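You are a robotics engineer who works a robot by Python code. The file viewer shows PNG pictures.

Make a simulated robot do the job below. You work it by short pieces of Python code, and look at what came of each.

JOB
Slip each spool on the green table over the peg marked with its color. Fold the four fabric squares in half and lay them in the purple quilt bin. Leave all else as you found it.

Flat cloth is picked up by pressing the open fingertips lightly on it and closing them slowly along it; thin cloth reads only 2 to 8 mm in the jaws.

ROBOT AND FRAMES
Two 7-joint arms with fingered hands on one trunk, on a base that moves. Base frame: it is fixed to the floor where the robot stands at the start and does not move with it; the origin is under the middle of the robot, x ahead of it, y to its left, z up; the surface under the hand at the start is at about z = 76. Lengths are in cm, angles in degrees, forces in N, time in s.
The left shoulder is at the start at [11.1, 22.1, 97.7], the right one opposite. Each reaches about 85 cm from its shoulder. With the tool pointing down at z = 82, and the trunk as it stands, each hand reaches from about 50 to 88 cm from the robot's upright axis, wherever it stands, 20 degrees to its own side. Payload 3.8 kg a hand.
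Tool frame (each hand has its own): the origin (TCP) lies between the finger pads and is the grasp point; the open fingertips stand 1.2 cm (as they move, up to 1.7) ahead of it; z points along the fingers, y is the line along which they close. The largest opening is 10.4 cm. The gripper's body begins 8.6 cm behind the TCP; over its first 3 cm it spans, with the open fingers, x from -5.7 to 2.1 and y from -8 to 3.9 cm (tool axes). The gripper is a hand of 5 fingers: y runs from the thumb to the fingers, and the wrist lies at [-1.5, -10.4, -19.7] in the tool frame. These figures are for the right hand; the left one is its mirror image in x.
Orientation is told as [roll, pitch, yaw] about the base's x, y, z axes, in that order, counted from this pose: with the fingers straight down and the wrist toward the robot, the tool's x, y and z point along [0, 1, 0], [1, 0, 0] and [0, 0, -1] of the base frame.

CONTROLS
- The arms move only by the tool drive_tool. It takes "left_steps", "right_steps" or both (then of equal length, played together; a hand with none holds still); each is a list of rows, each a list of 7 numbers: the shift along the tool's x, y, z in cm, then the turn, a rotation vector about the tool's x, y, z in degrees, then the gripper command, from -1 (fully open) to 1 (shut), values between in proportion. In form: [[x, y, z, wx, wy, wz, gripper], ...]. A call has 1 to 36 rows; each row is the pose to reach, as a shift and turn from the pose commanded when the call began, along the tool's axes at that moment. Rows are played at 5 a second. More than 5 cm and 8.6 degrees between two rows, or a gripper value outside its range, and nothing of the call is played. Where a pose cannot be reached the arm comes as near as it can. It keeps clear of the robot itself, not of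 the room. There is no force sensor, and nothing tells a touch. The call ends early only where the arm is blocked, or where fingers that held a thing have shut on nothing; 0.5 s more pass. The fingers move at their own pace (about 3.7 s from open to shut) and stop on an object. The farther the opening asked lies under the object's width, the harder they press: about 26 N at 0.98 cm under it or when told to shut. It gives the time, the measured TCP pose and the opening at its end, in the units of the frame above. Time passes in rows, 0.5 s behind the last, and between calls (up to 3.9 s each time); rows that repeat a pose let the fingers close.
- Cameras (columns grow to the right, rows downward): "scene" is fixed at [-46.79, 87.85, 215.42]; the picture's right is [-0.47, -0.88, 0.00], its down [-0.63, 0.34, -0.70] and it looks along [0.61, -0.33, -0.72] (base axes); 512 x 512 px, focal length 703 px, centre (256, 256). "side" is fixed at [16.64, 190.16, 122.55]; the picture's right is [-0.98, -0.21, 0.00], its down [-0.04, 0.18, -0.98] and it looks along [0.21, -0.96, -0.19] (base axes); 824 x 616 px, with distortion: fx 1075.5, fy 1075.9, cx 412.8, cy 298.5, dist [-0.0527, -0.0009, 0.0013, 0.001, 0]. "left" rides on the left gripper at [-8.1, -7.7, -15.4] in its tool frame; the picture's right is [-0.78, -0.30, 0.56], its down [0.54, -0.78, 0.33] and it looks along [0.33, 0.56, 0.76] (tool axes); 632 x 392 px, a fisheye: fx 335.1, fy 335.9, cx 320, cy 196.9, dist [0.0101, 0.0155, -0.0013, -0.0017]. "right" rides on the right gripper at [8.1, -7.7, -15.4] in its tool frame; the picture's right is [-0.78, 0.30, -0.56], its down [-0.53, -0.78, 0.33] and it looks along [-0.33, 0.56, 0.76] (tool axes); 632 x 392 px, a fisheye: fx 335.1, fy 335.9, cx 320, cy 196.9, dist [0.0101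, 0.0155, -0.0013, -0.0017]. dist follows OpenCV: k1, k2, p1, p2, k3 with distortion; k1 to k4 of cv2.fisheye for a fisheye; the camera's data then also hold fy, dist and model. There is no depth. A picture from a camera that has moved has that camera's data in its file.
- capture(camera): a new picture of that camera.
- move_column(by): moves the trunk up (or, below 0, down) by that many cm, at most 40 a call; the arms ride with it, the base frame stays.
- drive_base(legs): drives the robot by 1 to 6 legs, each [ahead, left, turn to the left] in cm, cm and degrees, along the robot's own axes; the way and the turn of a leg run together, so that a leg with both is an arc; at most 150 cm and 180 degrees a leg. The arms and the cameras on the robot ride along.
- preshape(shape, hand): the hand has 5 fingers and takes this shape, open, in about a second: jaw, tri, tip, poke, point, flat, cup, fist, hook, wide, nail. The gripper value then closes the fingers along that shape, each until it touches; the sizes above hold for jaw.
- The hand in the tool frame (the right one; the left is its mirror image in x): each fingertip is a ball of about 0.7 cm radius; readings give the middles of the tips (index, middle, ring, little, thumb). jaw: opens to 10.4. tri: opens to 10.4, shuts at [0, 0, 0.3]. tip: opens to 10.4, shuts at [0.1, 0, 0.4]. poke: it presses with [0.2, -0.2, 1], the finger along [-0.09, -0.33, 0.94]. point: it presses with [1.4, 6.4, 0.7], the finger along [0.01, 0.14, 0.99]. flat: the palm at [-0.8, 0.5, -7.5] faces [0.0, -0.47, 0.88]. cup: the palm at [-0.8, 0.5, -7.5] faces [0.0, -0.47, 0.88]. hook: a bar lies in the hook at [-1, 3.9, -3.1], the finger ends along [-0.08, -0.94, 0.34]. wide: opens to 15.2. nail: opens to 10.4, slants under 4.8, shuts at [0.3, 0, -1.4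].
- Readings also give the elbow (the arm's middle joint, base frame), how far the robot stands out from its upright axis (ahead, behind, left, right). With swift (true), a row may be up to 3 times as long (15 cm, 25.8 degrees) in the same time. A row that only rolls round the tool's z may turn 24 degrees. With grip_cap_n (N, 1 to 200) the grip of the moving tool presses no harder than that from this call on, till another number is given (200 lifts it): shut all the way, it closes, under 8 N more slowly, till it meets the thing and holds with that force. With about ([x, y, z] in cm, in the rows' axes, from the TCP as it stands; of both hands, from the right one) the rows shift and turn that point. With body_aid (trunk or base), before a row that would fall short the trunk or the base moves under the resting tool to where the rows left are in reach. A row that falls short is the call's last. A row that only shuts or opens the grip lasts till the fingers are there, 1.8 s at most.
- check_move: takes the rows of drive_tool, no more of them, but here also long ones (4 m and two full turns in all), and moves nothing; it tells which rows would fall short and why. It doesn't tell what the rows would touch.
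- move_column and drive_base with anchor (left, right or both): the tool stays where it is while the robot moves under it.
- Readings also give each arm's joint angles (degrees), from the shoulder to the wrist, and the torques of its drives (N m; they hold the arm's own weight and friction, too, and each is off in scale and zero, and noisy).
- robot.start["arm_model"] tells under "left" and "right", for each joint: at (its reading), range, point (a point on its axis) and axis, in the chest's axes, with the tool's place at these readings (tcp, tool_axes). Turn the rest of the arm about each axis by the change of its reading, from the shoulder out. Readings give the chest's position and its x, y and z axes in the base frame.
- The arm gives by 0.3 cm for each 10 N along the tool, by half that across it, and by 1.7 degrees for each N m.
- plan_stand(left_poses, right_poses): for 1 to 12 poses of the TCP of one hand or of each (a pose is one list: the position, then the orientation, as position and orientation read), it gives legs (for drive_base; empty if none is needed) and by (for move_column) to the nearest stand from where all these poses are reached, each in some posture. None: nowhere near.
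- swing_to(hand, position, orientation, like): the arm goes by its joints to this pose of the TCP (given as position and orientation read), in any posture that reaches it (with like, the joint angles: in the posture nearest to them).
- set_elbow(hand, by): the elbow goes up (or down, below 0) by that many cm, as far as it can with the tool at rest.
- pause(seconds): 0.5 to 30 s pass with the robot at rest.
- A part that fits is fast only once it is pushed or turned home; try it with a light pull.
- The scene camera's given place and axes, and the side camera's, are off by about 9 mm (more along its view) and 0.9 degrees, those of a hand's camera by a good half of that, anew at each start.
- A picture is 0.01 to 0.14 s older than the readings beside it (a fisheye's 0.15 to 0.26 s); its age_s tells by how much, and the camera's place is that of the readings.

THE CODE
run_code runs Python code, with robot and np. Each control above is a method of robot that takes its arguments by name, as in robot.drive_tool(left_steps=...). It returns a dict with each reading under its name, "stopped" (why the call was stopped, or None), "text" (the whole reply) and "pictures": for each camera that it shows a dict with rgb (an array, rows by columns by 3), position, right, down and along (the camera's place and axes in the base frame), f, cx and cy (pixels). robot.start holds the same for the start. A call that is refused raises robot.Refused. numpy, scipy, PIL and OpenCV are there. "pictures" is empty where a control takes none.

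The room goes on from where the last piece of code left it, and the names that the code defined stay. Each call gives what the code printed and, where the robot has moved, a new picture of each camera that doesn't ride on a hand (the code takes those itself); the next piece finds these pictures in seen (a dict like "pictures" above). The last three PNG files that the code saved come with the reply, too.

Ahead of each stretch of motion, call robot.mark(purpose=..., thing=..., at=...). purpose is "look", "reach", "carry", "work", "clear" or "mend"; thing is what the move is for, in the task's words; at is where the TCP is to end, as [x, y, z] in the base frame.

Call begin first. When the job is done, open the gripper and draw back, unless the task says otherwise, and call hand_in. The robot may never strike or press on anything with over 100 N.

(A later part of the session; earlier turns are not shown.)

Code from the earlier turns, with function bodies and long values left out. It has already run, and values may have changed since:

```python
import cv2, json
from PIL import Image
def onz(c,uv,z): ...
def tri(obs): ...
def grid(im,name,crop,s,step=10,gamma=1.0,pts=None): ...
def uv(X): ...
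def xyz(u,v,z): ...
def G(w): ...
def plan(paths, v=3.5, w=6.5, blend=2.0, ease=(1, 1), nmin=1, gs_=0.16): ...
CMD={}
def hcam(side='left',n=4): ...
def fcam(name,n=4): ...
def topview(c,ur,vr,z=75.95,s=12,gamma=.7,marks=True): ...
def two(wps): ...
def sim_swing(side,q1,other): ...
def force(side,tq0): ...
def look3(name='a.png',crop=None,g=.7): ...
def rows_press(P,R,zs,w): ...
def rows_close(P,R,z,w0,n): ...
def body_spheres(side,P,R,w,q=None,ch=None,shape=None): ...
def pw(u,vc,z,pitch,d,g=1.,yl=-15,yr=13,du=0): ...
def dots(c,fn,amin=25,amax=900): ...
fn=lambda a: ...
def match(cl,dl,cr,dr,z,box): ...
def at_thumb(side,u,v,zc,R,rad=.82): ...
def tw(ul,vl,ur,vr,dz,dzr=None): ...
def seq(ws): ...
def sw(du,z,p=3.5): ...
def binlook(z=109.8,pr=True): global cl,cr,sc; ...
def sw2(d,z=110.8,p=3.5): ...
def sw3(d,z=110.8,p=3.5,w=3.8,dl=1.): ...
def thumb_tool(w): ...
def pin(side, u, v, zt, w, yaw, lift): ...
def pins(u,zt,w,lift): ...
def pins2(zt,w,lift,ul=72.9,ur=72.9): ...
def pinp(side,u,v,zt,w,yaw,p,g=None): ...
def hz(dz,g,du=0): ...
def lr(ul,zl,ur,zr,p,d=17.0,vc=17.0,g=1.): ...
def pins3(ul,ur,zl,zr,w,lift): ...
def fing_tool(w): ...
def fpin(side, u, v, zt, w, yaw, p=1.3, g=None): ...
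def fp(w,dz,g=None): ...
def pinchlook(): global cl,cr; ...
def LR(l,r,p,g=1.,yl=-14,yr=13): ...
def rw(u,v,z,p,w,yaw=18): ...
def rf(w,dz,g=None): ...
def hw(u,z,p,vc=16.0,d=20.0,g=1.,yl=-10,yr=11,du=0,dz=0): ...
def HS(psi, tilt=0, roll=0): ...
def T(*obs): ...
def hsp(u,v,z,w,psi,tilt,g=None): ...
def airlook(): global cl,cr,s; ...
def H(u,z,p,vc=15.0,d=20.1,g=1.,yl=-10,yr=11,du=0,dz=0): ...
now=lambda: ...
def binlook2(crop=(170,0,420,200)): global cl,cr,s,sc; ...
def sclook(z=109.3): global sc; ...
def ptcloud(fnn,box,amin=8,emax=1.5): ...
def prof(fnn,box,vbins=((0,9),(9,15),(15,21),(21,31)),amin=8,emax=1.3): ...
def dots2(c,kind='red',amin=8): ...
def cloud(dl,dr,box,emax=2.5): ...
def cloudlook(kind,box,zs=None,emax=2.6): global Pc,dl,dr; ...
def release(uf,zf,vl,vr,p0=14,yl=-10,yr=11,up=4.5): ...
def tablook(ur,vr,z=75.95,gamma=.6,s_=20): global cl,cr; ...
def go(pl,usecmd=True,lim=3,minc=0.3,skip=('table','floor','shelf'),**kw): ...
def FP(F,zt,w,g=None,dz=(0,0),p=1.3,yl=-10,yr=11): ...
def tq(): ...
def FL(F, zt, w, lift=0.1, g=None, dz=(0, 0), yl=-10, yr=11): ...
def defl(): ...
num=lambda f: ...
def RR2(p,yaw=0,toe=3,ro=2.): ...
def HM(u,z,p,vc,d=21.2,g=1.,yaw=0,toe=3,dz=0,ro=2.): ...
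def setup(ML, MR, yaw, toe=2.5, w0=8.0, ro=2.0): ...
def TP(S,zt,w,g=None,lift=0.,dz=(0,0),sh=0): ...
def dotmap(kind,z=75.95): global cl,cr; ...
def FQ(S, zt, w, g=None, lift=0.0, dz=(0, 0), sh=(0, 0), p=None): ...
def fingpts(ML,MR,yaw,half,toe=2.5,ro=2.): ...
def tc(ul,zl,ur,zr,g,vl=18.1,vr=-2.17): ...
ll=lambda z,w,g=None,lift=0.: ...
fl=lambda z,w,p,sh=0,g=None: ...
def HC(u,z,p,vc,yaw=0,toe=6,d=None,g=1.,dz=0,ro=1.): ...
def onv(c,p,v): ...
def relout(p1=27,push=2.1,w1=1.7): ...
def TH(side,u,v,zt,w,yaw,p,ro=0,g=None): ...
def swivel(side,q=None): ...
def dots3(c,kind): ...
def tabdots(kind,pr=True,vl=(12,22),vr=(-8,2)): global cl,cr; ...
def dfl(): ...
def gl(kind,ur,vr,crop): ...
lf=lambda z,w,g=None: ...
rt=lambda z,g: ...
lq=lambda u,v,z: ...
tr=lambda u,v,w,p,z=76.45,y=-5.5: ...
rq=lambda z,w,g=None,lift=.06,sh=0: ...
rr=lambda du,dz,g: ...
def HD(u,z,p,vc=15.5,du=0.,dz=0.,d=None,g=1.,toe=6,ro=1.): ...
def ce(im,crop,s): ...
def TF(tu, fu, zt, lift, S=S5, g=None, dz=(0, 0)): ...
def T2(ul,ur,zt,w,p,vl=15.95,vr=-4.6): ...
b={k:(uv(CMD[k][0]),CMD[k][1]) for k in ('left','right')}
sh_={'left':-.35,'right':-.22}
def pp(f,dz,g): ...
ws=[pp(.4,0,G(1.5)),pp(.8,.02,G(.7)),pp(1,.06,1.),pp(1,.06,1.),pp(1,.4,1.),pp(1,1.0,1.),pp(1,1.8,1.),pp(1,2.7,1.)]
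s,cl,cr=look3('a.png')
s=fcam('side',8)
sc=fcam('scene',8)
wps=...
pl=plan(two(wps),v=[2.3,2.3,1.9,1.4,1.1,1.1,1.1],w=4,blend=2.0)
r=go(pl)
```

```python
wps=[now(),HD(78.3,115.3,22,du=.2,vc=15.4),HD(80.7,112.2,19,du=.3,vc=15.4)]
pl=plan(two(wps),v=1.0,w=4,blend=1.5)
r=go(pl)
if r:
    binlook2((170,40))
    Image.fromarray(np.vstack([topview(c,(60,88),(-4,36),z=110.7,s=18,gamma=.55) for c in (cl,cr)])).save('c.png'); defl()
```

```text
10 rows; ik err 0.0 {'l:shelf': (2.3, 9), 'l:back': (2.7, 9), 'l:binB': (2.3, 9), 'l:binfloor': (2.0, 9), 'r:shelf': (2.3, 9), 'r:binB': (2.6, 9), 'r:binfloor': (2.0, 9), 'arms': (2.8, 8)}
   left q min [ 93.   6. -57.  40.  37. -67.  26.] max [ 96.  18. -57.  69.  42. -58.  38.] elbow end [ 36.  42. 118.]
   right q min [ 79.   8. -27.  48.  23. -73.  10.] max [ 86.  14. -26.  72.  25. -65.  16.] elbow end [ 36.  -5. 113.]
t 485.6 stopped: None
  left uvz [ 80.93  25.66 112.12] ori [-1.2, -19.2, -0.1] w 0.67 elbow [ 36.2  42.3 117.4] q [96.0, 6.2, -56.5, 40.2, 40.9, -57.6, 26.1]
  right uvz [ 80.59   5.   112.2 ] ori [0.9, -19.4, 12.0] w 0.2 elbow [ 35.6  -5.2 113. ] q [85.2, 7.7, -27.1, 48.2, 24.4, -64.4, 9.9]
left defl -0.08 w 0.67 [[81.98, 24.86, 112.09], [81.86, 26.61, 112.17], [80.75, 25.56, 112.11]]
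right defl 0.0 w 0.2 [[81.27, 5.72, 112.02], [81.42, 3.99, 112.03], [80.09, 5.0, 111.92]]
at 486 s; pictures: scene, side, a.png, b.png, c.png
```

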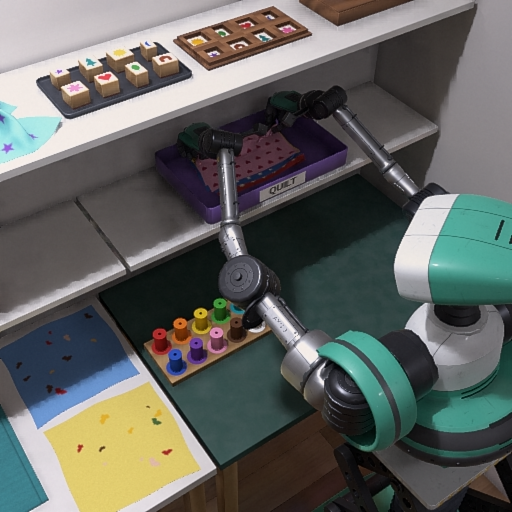

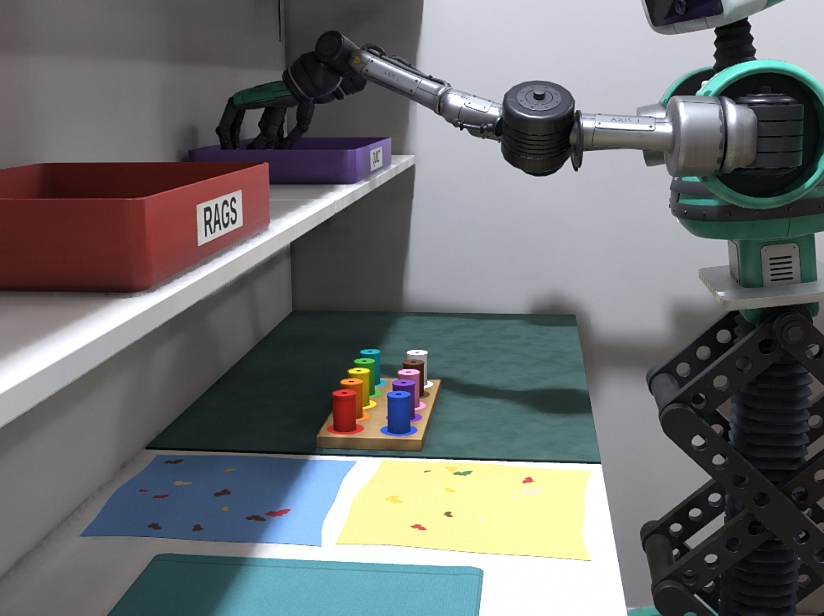

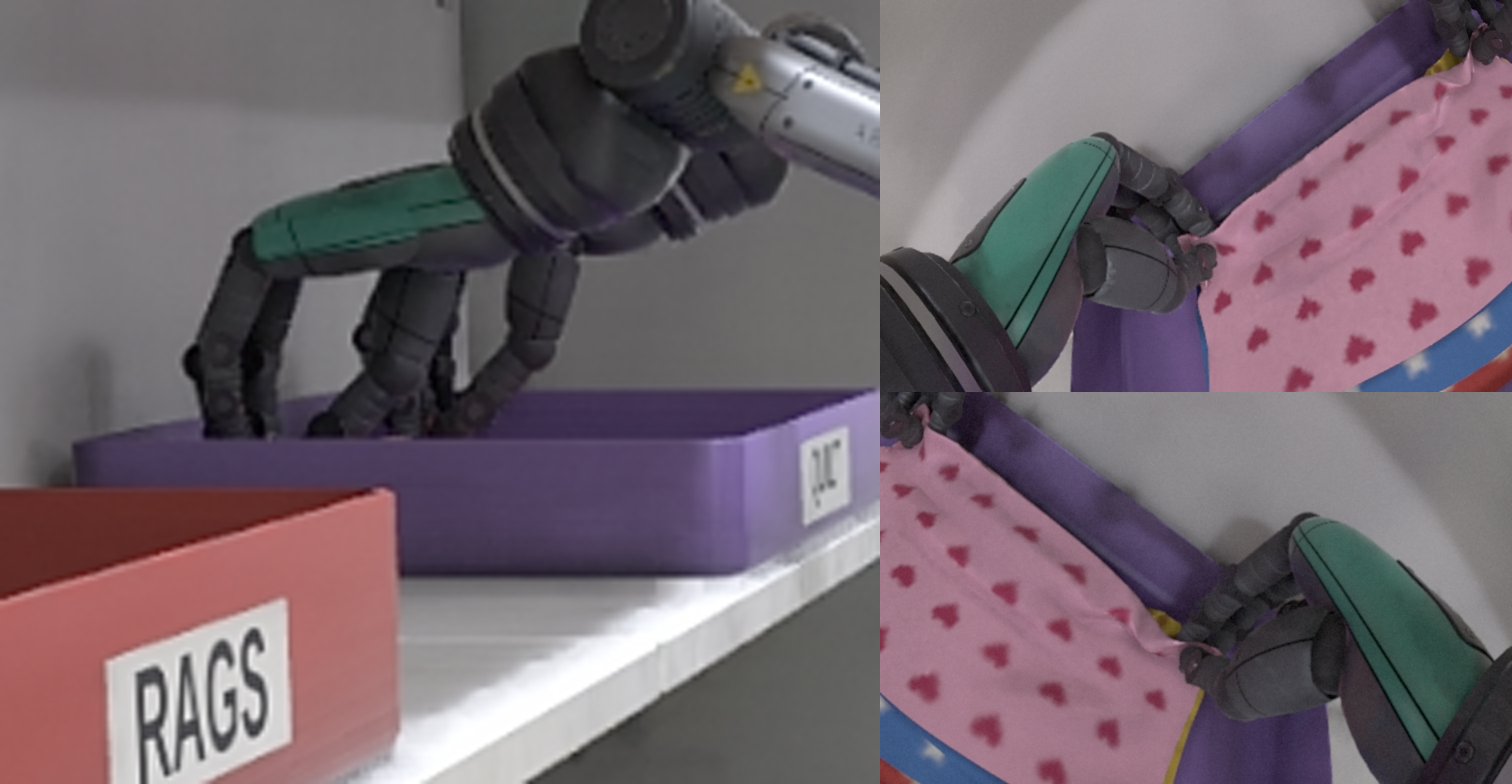

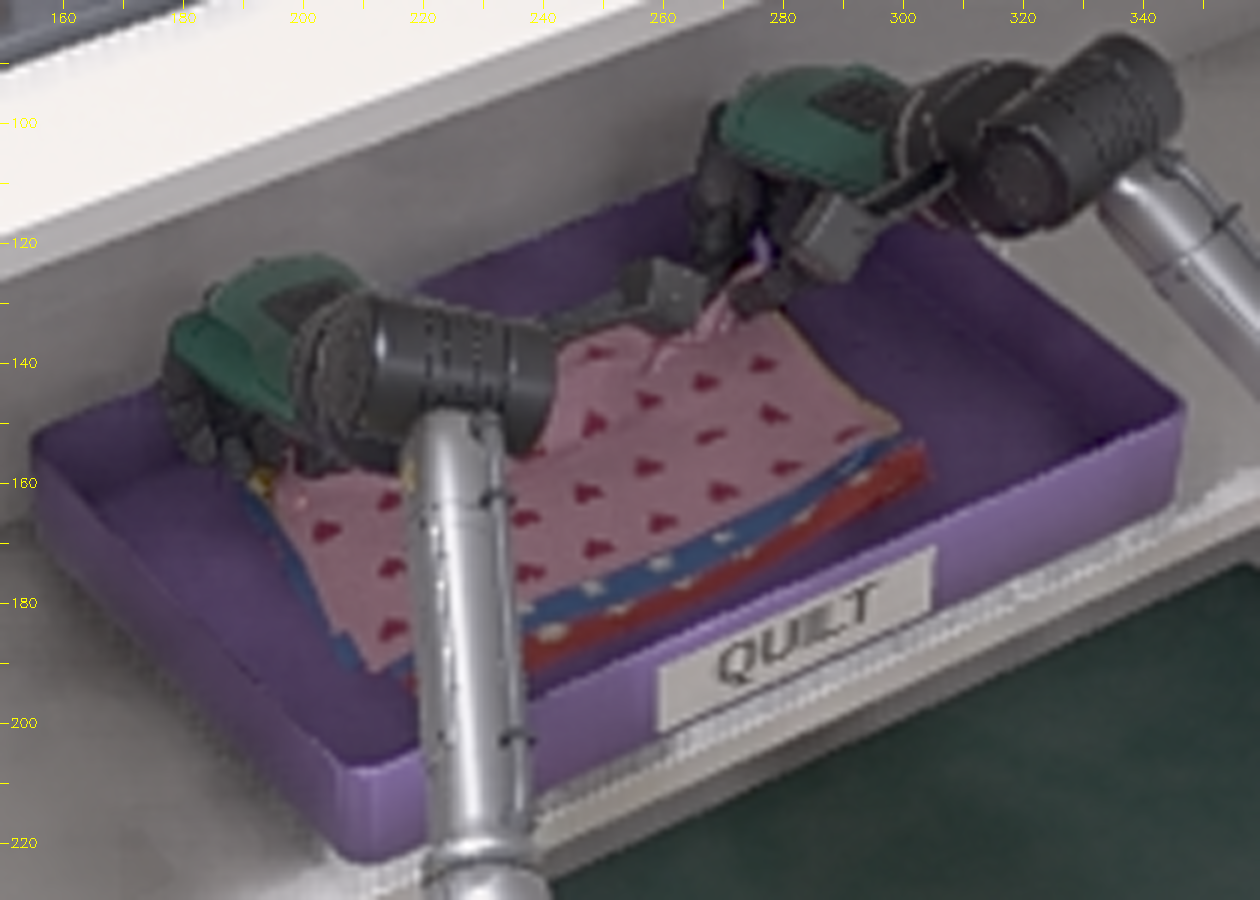

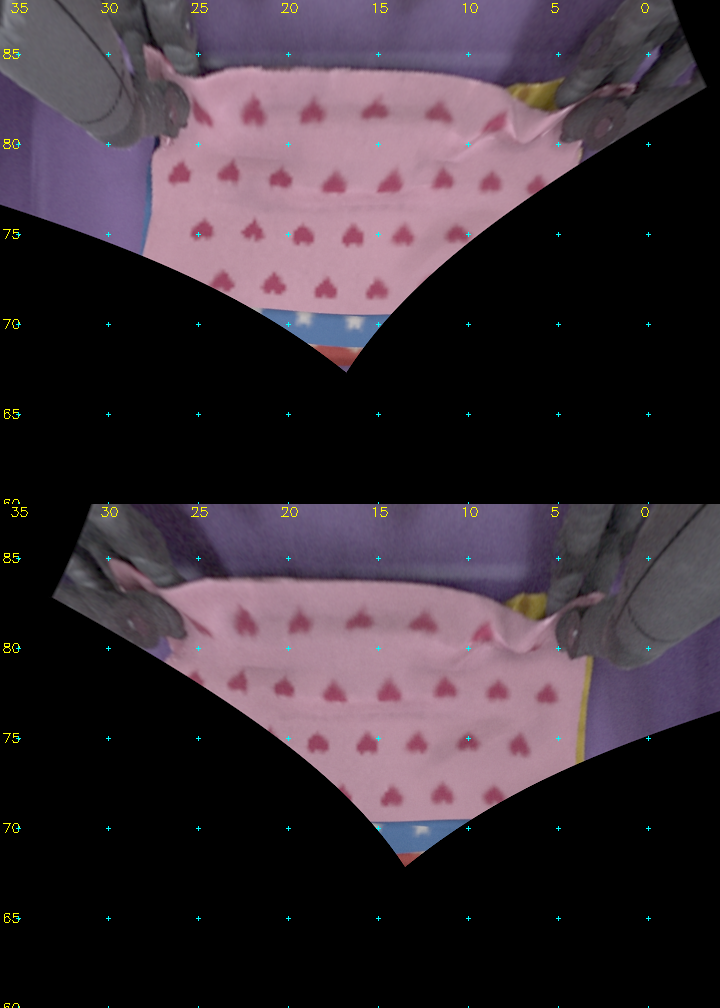

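```python
wl=relout(p1=24,push=.7,w1=1.5); wr=relout(p1=25,push=1.3,w1=1.5)
ws=[(a[0],b[1]) for a,b in zip(wl,wr)]
pl=seq(ws); g_=G(2.0)
pl2=plan(two([ws[-1],HD(72,120,23,g=g_,d=21)]),v=2.3,w=4,ease=(0,1))
pl={k:pl[k]+pl2[k] for k in pl}
robot.mark(purpose='clear',thing='pink fabric square',at=list(xyz(72,15.5,120).round(1)))
r=go(pl)
if r:
    binlook2((200,40))
    Image.fromarray(np.vstack([topview(c,(60,88),(-4,36),z=110.7,s=18,gamma=.55) for c in (cl,cr)])).save('c.png')
```

```text
14 rows; ik err 0.0 {'l:shelf': (2.0, 1), 'l:back': (1.9, 7), 'l:binB': (1.4, 4), 'l:binfloor': (1.7, 1), 'r:shelf': (2.1, 1), 'r:back': (1.4, 6), 'r:binB': (1.2, 5), 'r:binfloor': (1.8, 1), 'arms': (2.7, 1)}
   left q min [ 95.   5. -57.  39.  38. -75.  26.] max [ 99.  21. -55.  76.  41. -54.  39.] elbow end [ 35.  50. 117.]
   right q min [ 80.   6. -27.  43.  23. -83.   9.] max [ 90.  15. -25.  79.  25. -58.  17.] elbow end [ 35.  -9. 110.]
t 489.0 stopped: None
  left uvz [ 72.06  26.   119.89] ori [-0.8, -22.9, -0.2] w 1.78 elbow [ 35.2  49.7 117. ] q [95.2, 20.8, -55.3, 75.5, 39.6, -75.2, 38.6]
  right uvz [ 72.08   4.89 119.93] ori [0.9, -23.2, 11.8] w 2.02 elbow [ 34.5  -9.2 110.4] q [79.9, 15.8, -25.8, 79.2, 25.5, -82.4, 18.0]
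at 489 s; pictures: scene, side, a.png, b.png, c.png
```

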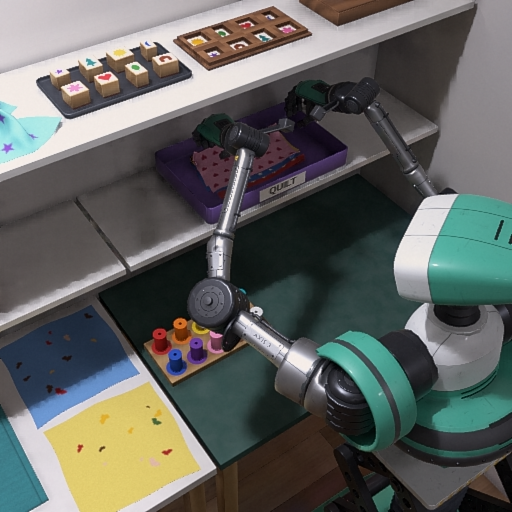

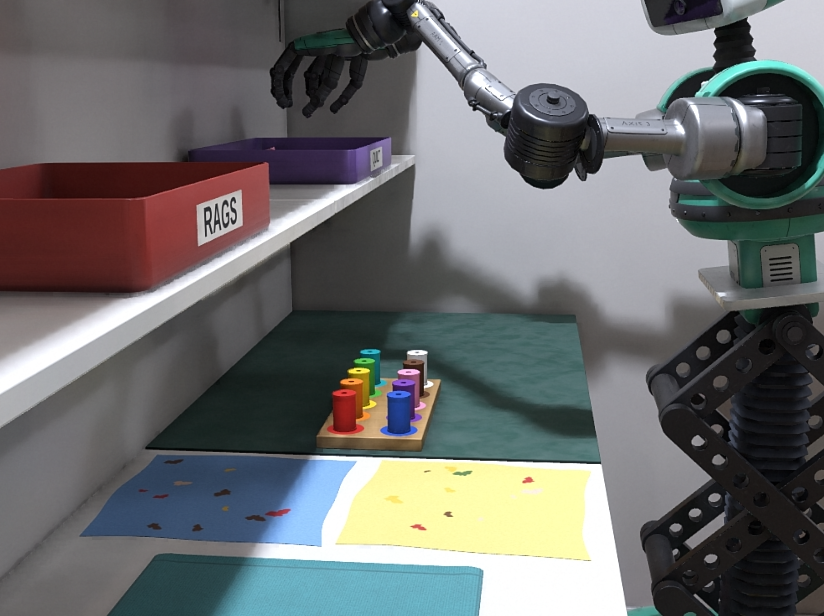

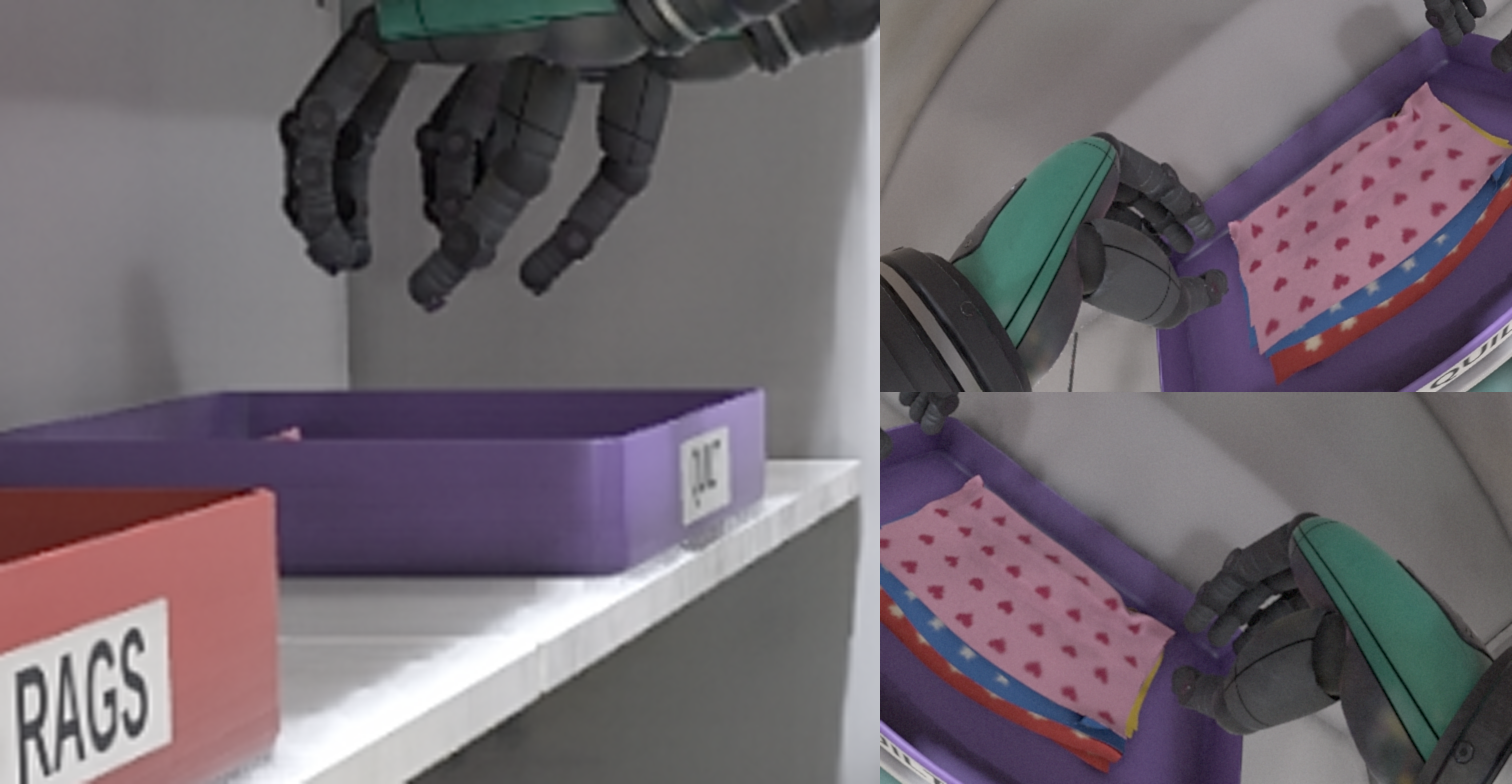

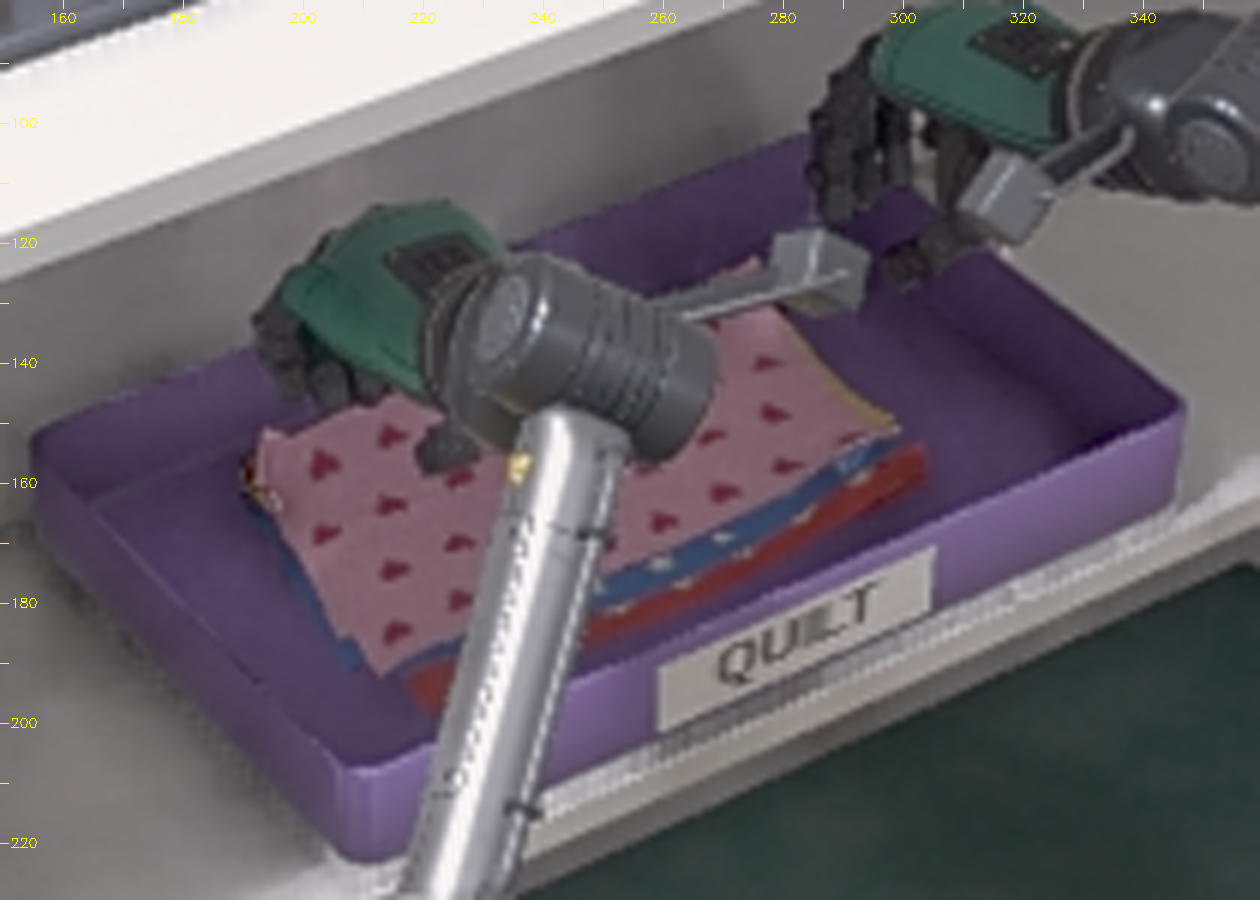

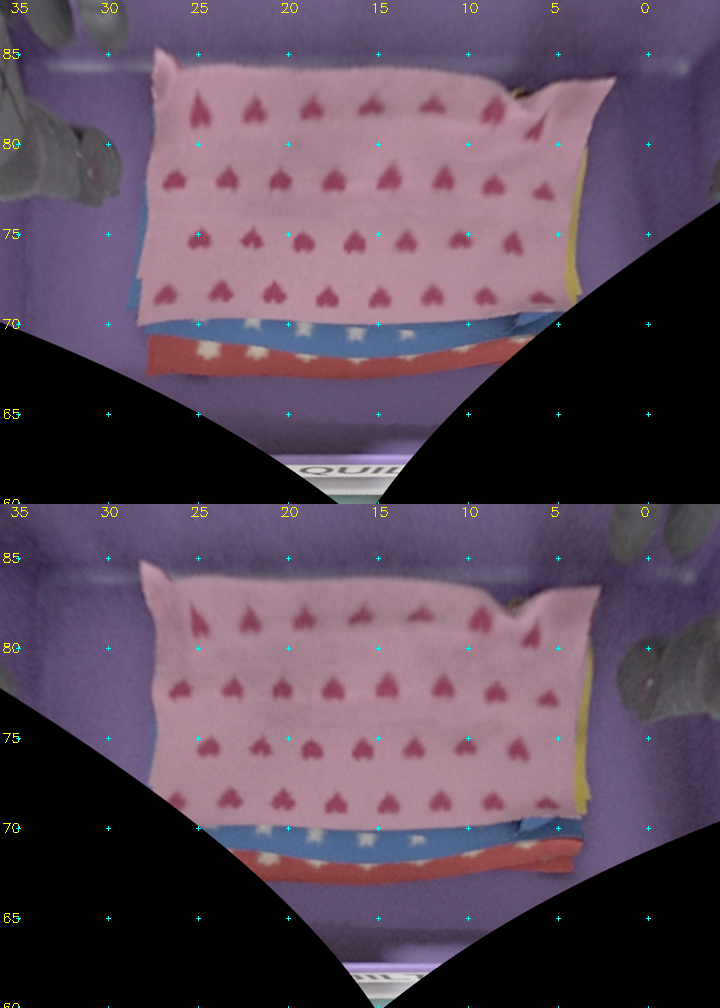

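```python
cl=hcam('left',12); cr=hcam('right',12)
a=grid(cr['rgb'],None,(160,280,290,390),6,gamma=.55,step=0); b=grid(cl['rgb'],None,(532,110,632,220),6,gamma=.55,step=0)
c=grid(cr['rgb'],None,(200,190,330,300),6,gamma=.55,step=0); d=grid(cl['rgb'],None,(330,270,430,380),6,gamma=.55,step=0)
Image.fromarray(np.vstack([np.hstack([a,b]),np.hstack([c,d])])).save('a.png')
s=fcam('side',8); grid(s['rgb'],'b.png',(230,125,330,175),12,gamma=.6,step=10)
```

```text
at 489 s; pictures: a.png, b.png
```

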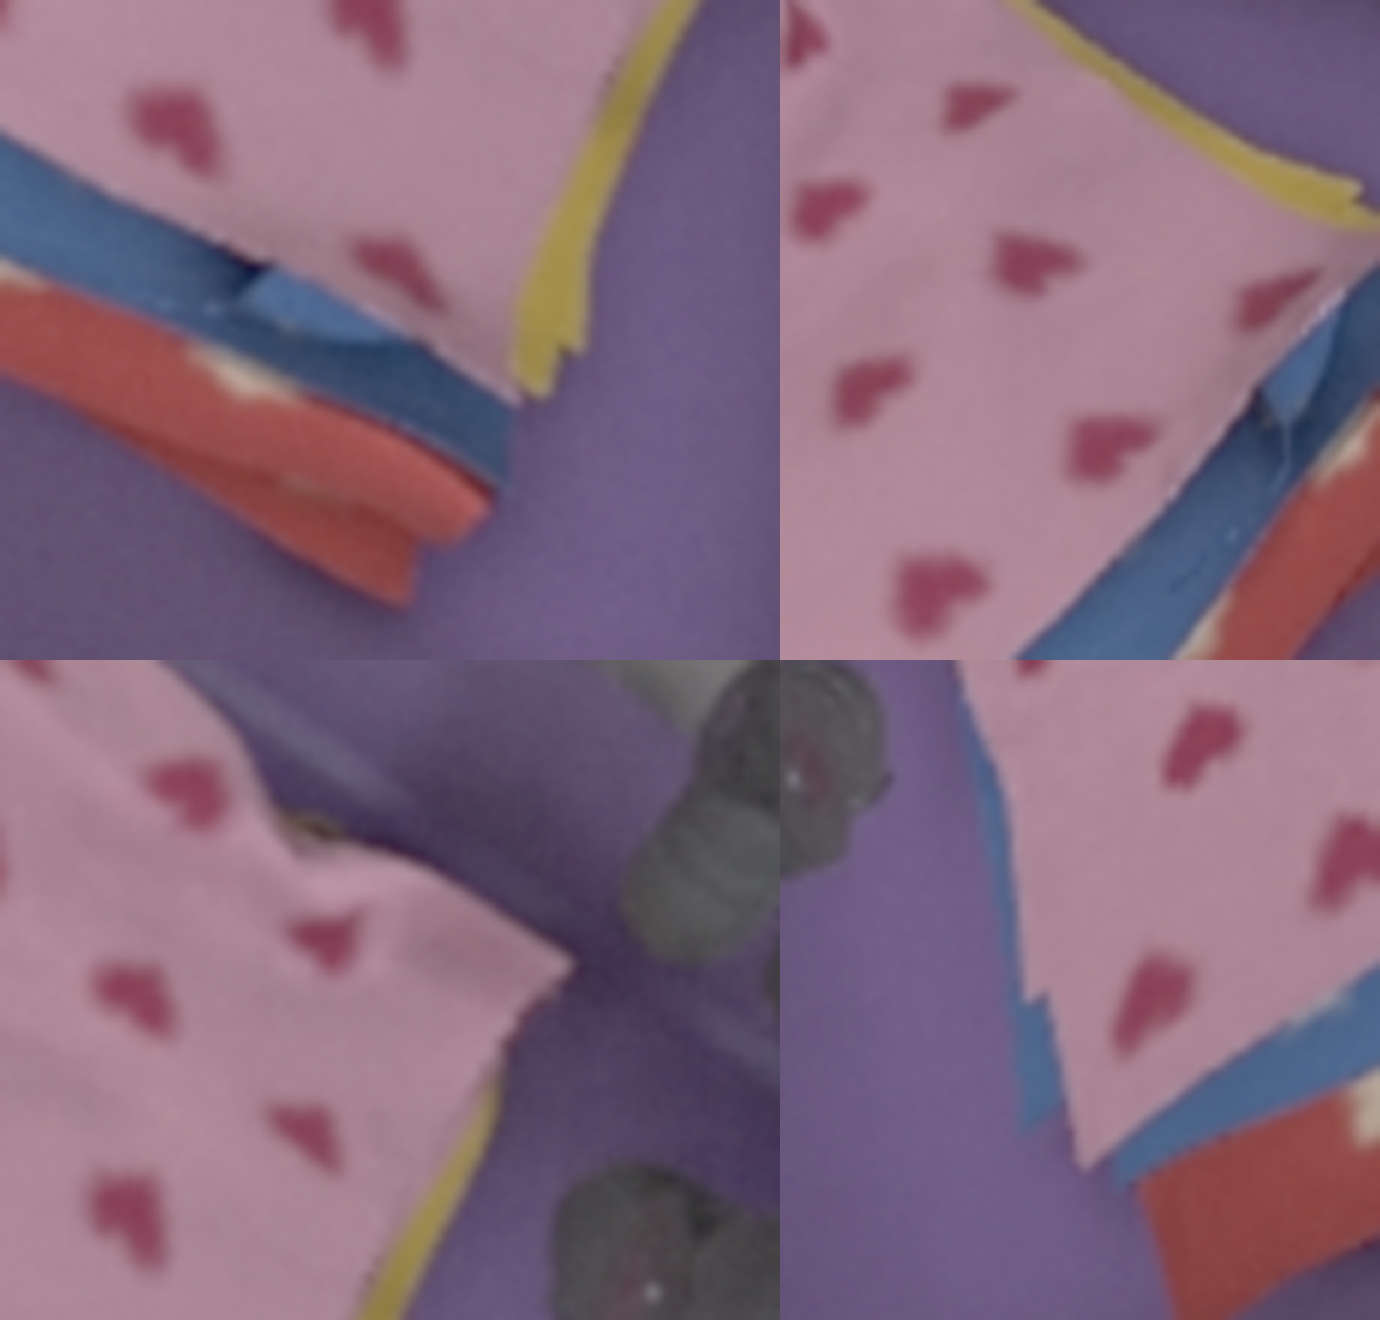

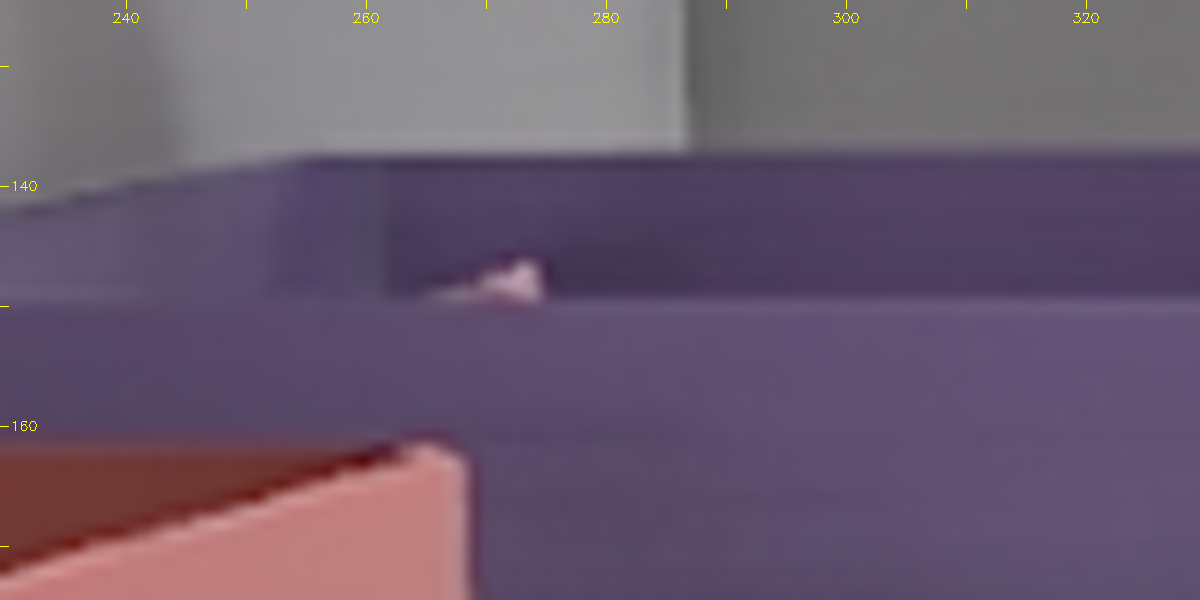

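```python
print('side tuft',onv(s,[[273.5,146.3],[265,149]],4.0).round(1))
P={'A':((532+(1282-780)/6,110+422/6),(160+243/6,280+298/6)),
   'C':((532+(1258-780)/6,110+385/6),(160+273/6,280+265/6)),
   'B':((532+(1340-780)/6,110+300/6),(160+425/6,280+340/6)),
   'yel':((532+(1360-780)/6,110+185/6),(160+585/6,280+350/6))}
for k,(a,b) in P.items():
    X,e=tri([(cl,np.array(a)-.42),(cr,np.array(b)-.42)]); print(k,uv(X).round(1),np.abs(e).max().round(1))
print('blue low corner',uv(onz(cr,np.array([[244.3,361.3]]),110.0)).round(1),'red',uv(onz(cr,np.array([[242,364.5],[228,380.5]]),109.7)).round(1))
a=grid(cl['rgb'],None,(510,65,590,135),8,gamma=.55,step=10); b=grid(cr['rgb'],None,(235,205,315,275),8,gamma=.55,step=10)
c=grid(cl['rgb'],None,(325,200,405,270),8,gamma=.55,step=10); d=grid(cr['rgb'],None,(55,65,135,135),8,gamma=.55,step=10)
Image.fromarray(np.vstack([np.hstack([a,b]),np.hstack([c,d])])).save('a.png')
```

```text
side tuft [[ 81.4   4.  112.6]
 [ 82.9   4.  112.1]]
A [ 70.3   7.  110.2] 0.6
C [ 70.7   6.9 110.4] 0.8
B [ 71.2   4.8 109.8] 0.2
yel [ 72.6   2.6 109.4] 0.5
blue low corner [[ 69.8   3.2 110. ]] red [[ 69.7   3.2 109.7]
 [ 68.1   3.8 109.7]]
at 489 s; pictures: a.png
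```

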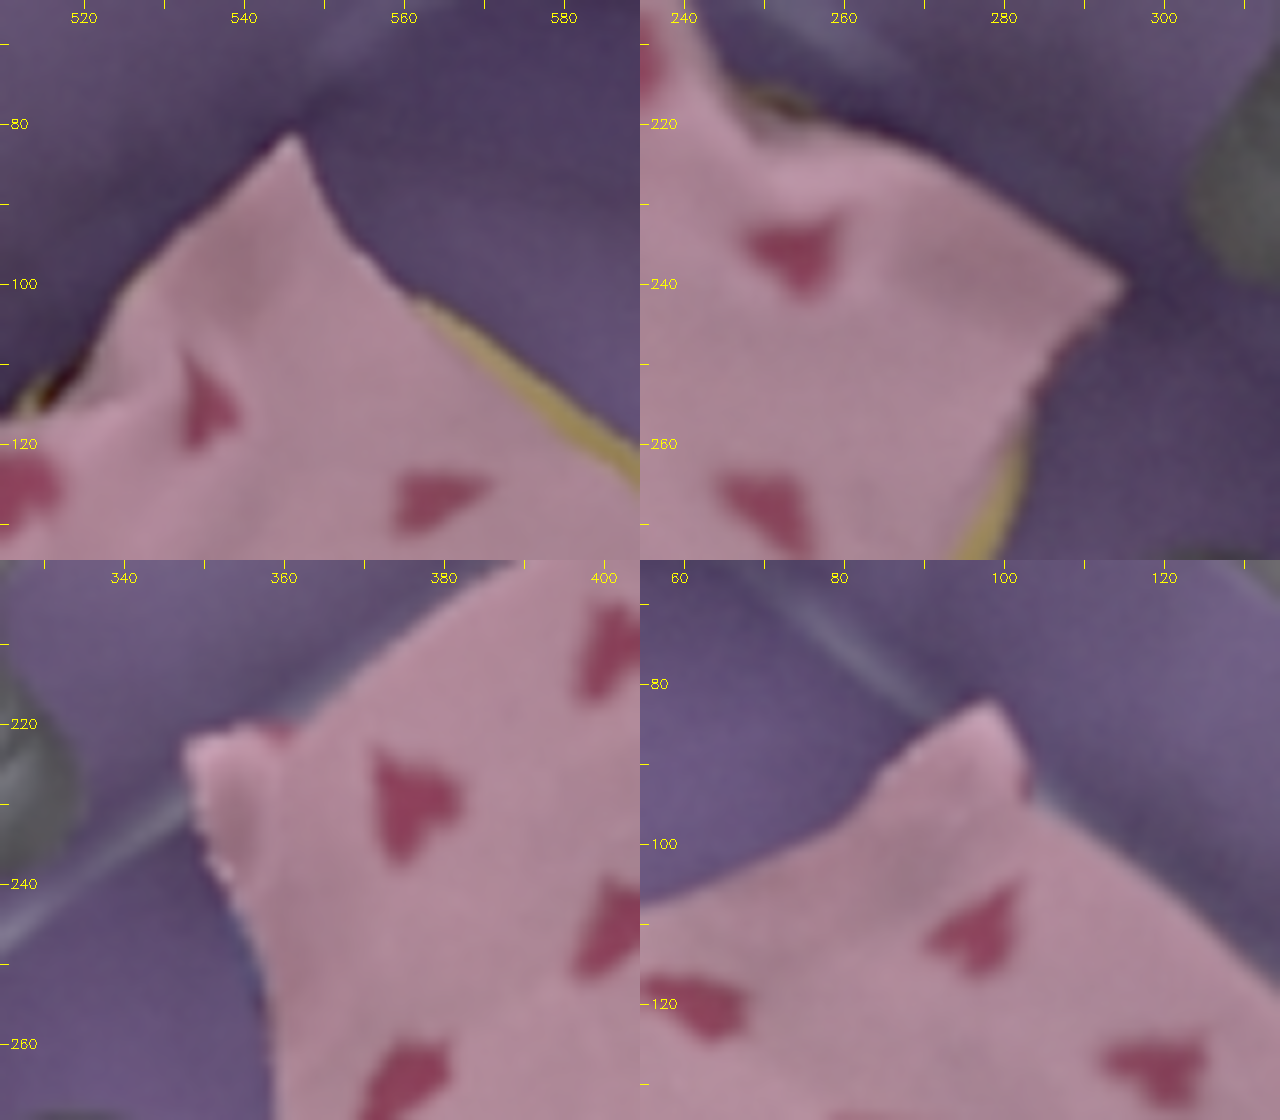

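```python
for k,(a,b) in {'right tuft':((546,81),(295.5,240)),'left tuft':((348,222.5),(98,82)),'heart r':((535,115),(254.5,236.5)),'heart l':((376,230),(96,111))}.items():
    X,e=tri([(cl,np.array(a,float)),(cr,np.array(b,float))]); print(k,uv(X).round(1),np.abs(e).max().round(1))
dl,dr=dots3(cl,'pink'),dots3(cr,'pink'); Pc=cloud(dl,dr,(68,86,2,30,109,113),2.0)
for x in Pc[np.lexsort((Pc[:,1],np.round(Pc[:,0]/3.1)))]: print('(%.1f %.1f %.1f)'%tuple(x[:3]),end=' ')
```

```text
right tuft [ 81.4   3.3 112.4] 0.8
left tuft [ 82.3  26.5 112.8] 1.1
heart r [ 80.2   6.5 111.1] 1.0
heart l [ 80.8  24.7 111.3] 1.3
(69.1 20.9 109.4) (71.8 5.4 110.0) (72.1 8.5 109.6) (72.2 11.6 109.6) (72.0 14.6 109.6) (72.0 17.7 109.6) (72.3 20.8 109.6) (72.4 23.9 109.6) (72.4 27.3 109.3) (74.9 7.1 110.0) (75.2 10.1 109.9) (75.2 13.1 109.7) (75.2 16.1 109.7) (75.2 19.1 109.7) (75.4 22.1 109.6) (75.3 25.1 109.7) (77.7 5.4 110.2) (77.9 8.4 110.3) (77.8 11.4 110.8) (77.6 14.4 111.0) (77.7 17.5 110.8) (78.0 20.4 110.5) (78.3 23.4 110.2) (78.3 26.5 110.1) (80.3 6.5 111.0) (80.0 9.4 112.1) (80.3 12.5 112.1) (80.4 15.6 112.0) (80.6 18.7 111.7) (80.9 21.8 111.3) (81.1 24.8 111.0) (81.7 27.5 112.0) (82.4 25.6 112.1)
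at 489 s; pictures: none, as the robot has not moved
```

```python
wps=[now(),HD(61,120.3,21,g=G(5.5),d=23),HD(47,115,17,g=-1.,d=28,vc=17)]
pl=plan(two(wps),v=2.6,w=5,blend=3,nmin=14)
robot.mark(purpose='clear',thing='pink fabric square',at=list(xyz(47,17,115).round(1)))
r=go(pl)
if r:
    cl=hcam('left',6); cr=hcam('right',6); sc=fcam('scene',8); s=fcam('side',6)
    Image.fromarray(np.vstack([grid(c['rgb'],None,(0,0,632,392),1.6,gamma=.7,step=0) for c in (cl,cr)])).save('a.png')
    Image.fromarray(np.hstack([grid(sc['rgb'],None,(150,95,355,230),4,gamma=.6,step=0),grid(s['rgb'],None,(305,335,455,470),4,gamma=.8,step=0)])).save('b.png')
    Image.fromarray(np.hstack([cv2.resize(np.asarray(robot.start['pictures']['scene']['rgb']).astype(np.uint8),None,fx=1.5,fy=1.5),cv2.resize(np.asarray(sc['rgb']).astype(np.uint8),None,fx=1.5,fy=1.5)])).save('c.png')
```

```text
14 rows; ik err 0.0 {}
   left q min [  82.   22.  -55.   79.   40. -102.   40.] max [ 95.  48. -44. 135.  54. -77.  61.] elbow end [ 28.  62. 113.]
   right q min [  60.   16.  -25.   82.   26. -113.   19.] max [ 79.  36. -16. 136.  43. -84.  40.] elbow end [ 27. -19. 104.]
t 492.3 stopped: None
  left uvz [ 47.06  30.97 114.93] ori [-1.1, -17.3, 0.2] w 9.52 elbow [ 27.9  62.1 113.2] q [82.9, 48.3, -45.0, 135.0, 53.8, -101.3, 61.6]
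  right uvz [ 47.07   2.98 114.86] ori [1.0, -17.1, 12.1] w 9.72 elbow [ 25.9 -22.  106.4] q [62.8, 44.1, -21.5, 136.2, 49.3, -106.6, 45.4]
at 493 s; pictures: scene, side, a.png, b.png, c.png
```

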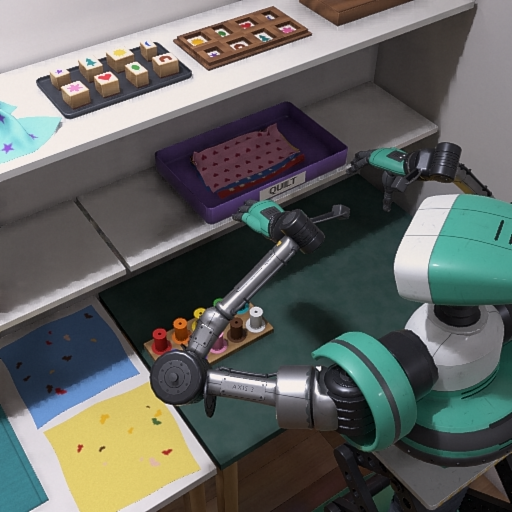

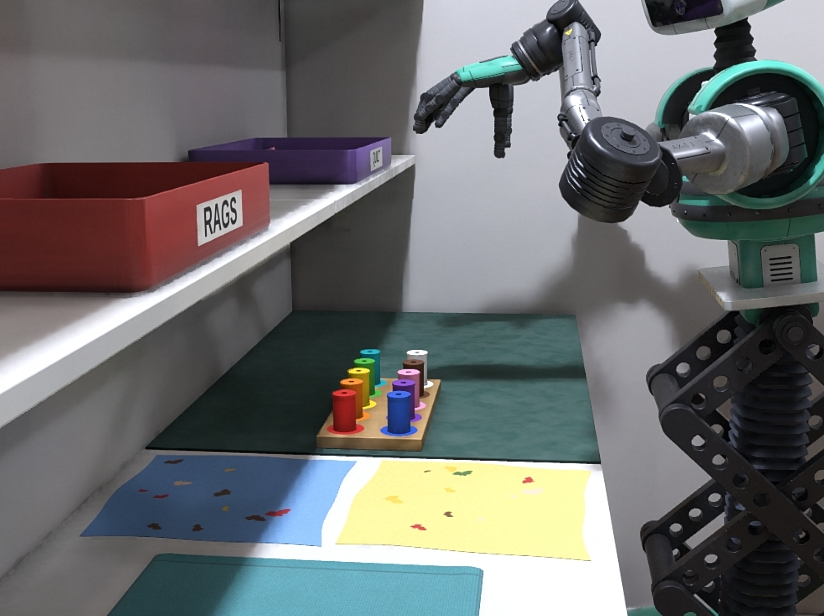

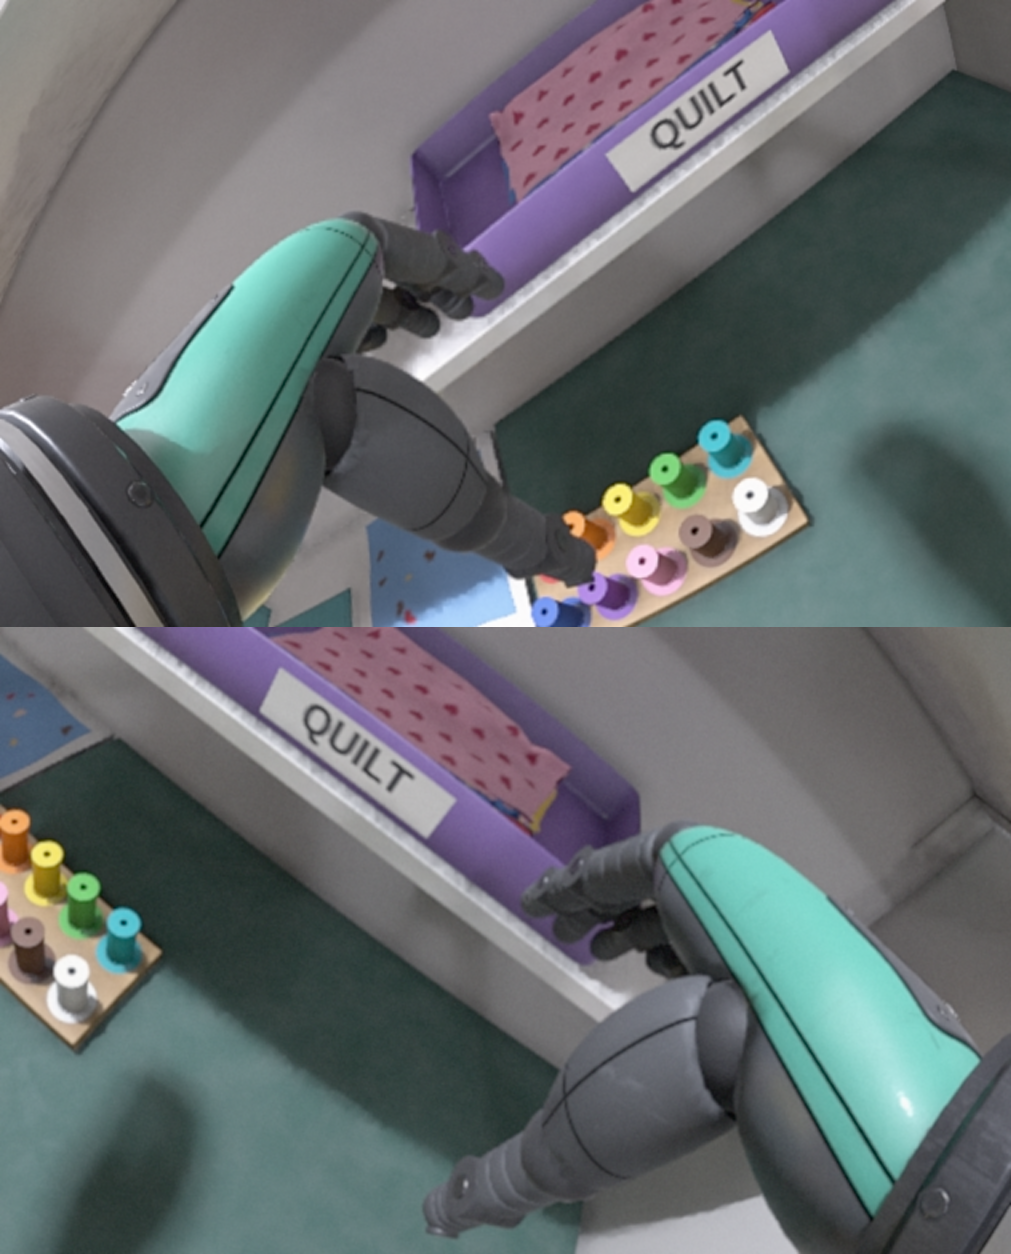

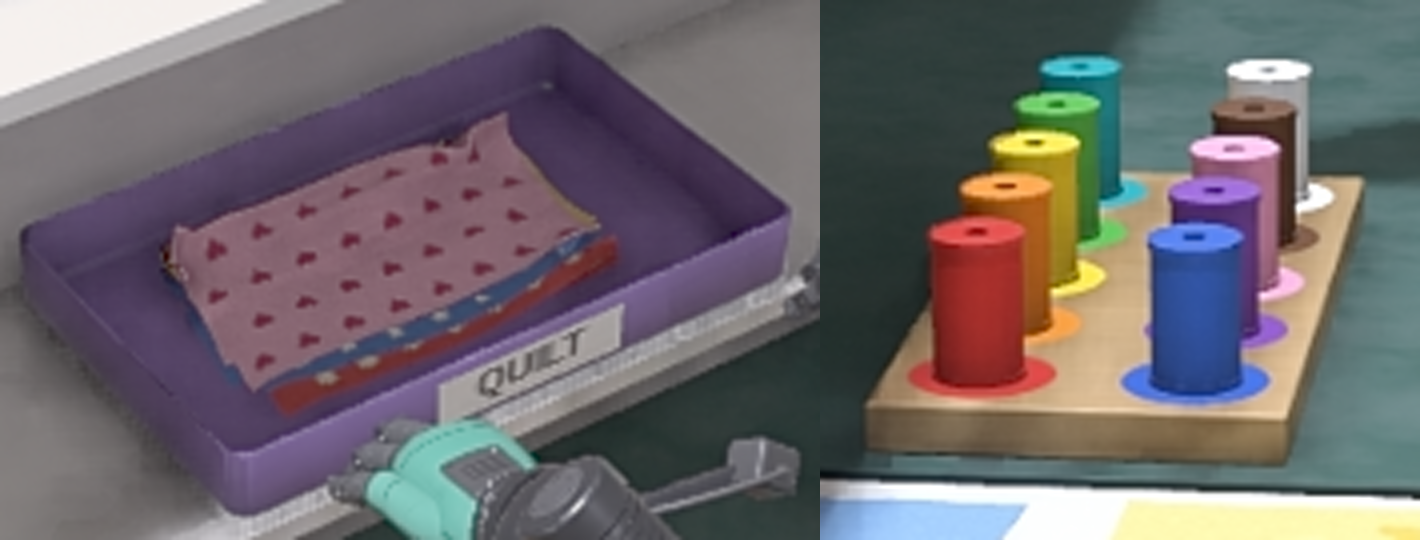

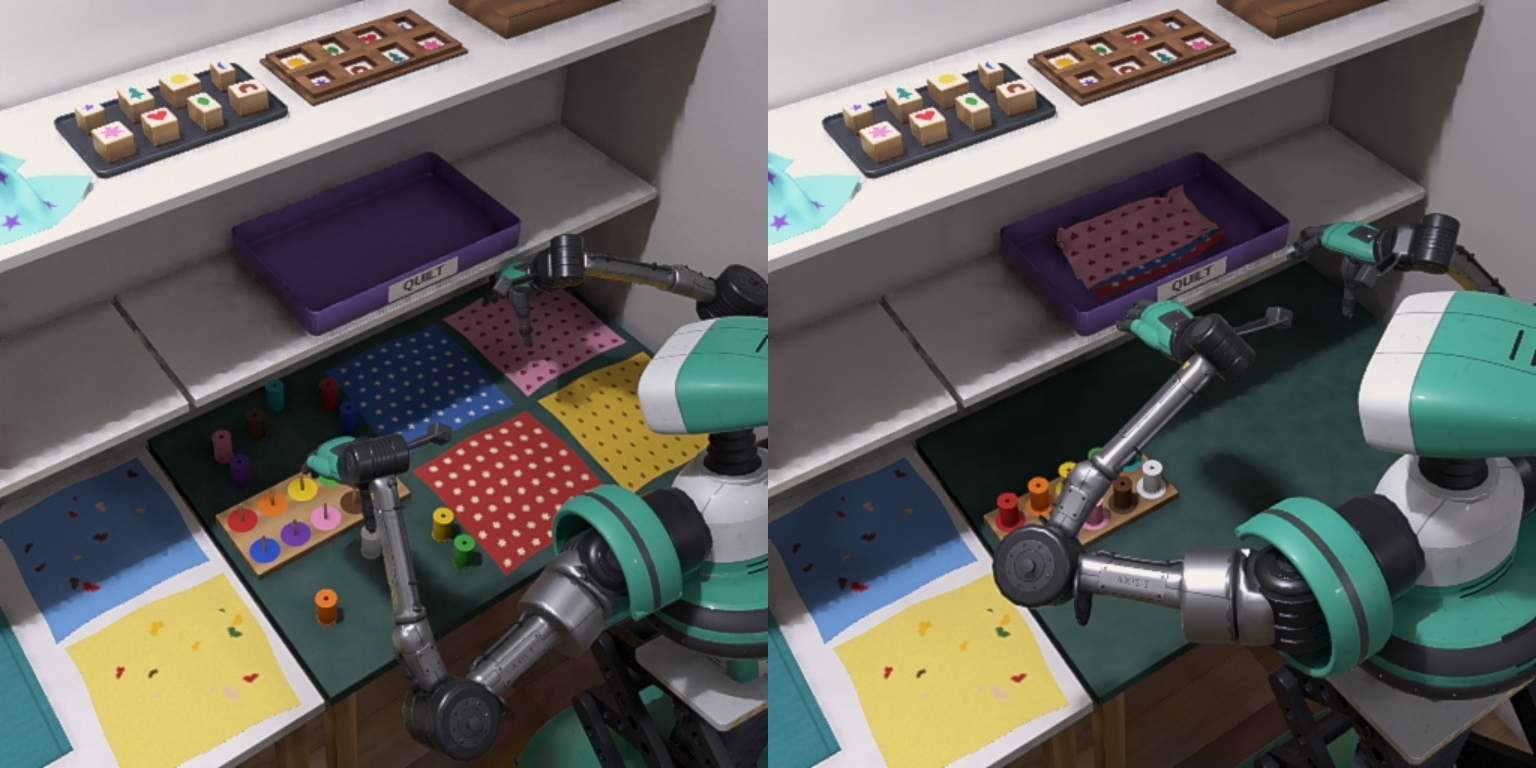

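Request:
hand_in()

```text
Handed in.
```

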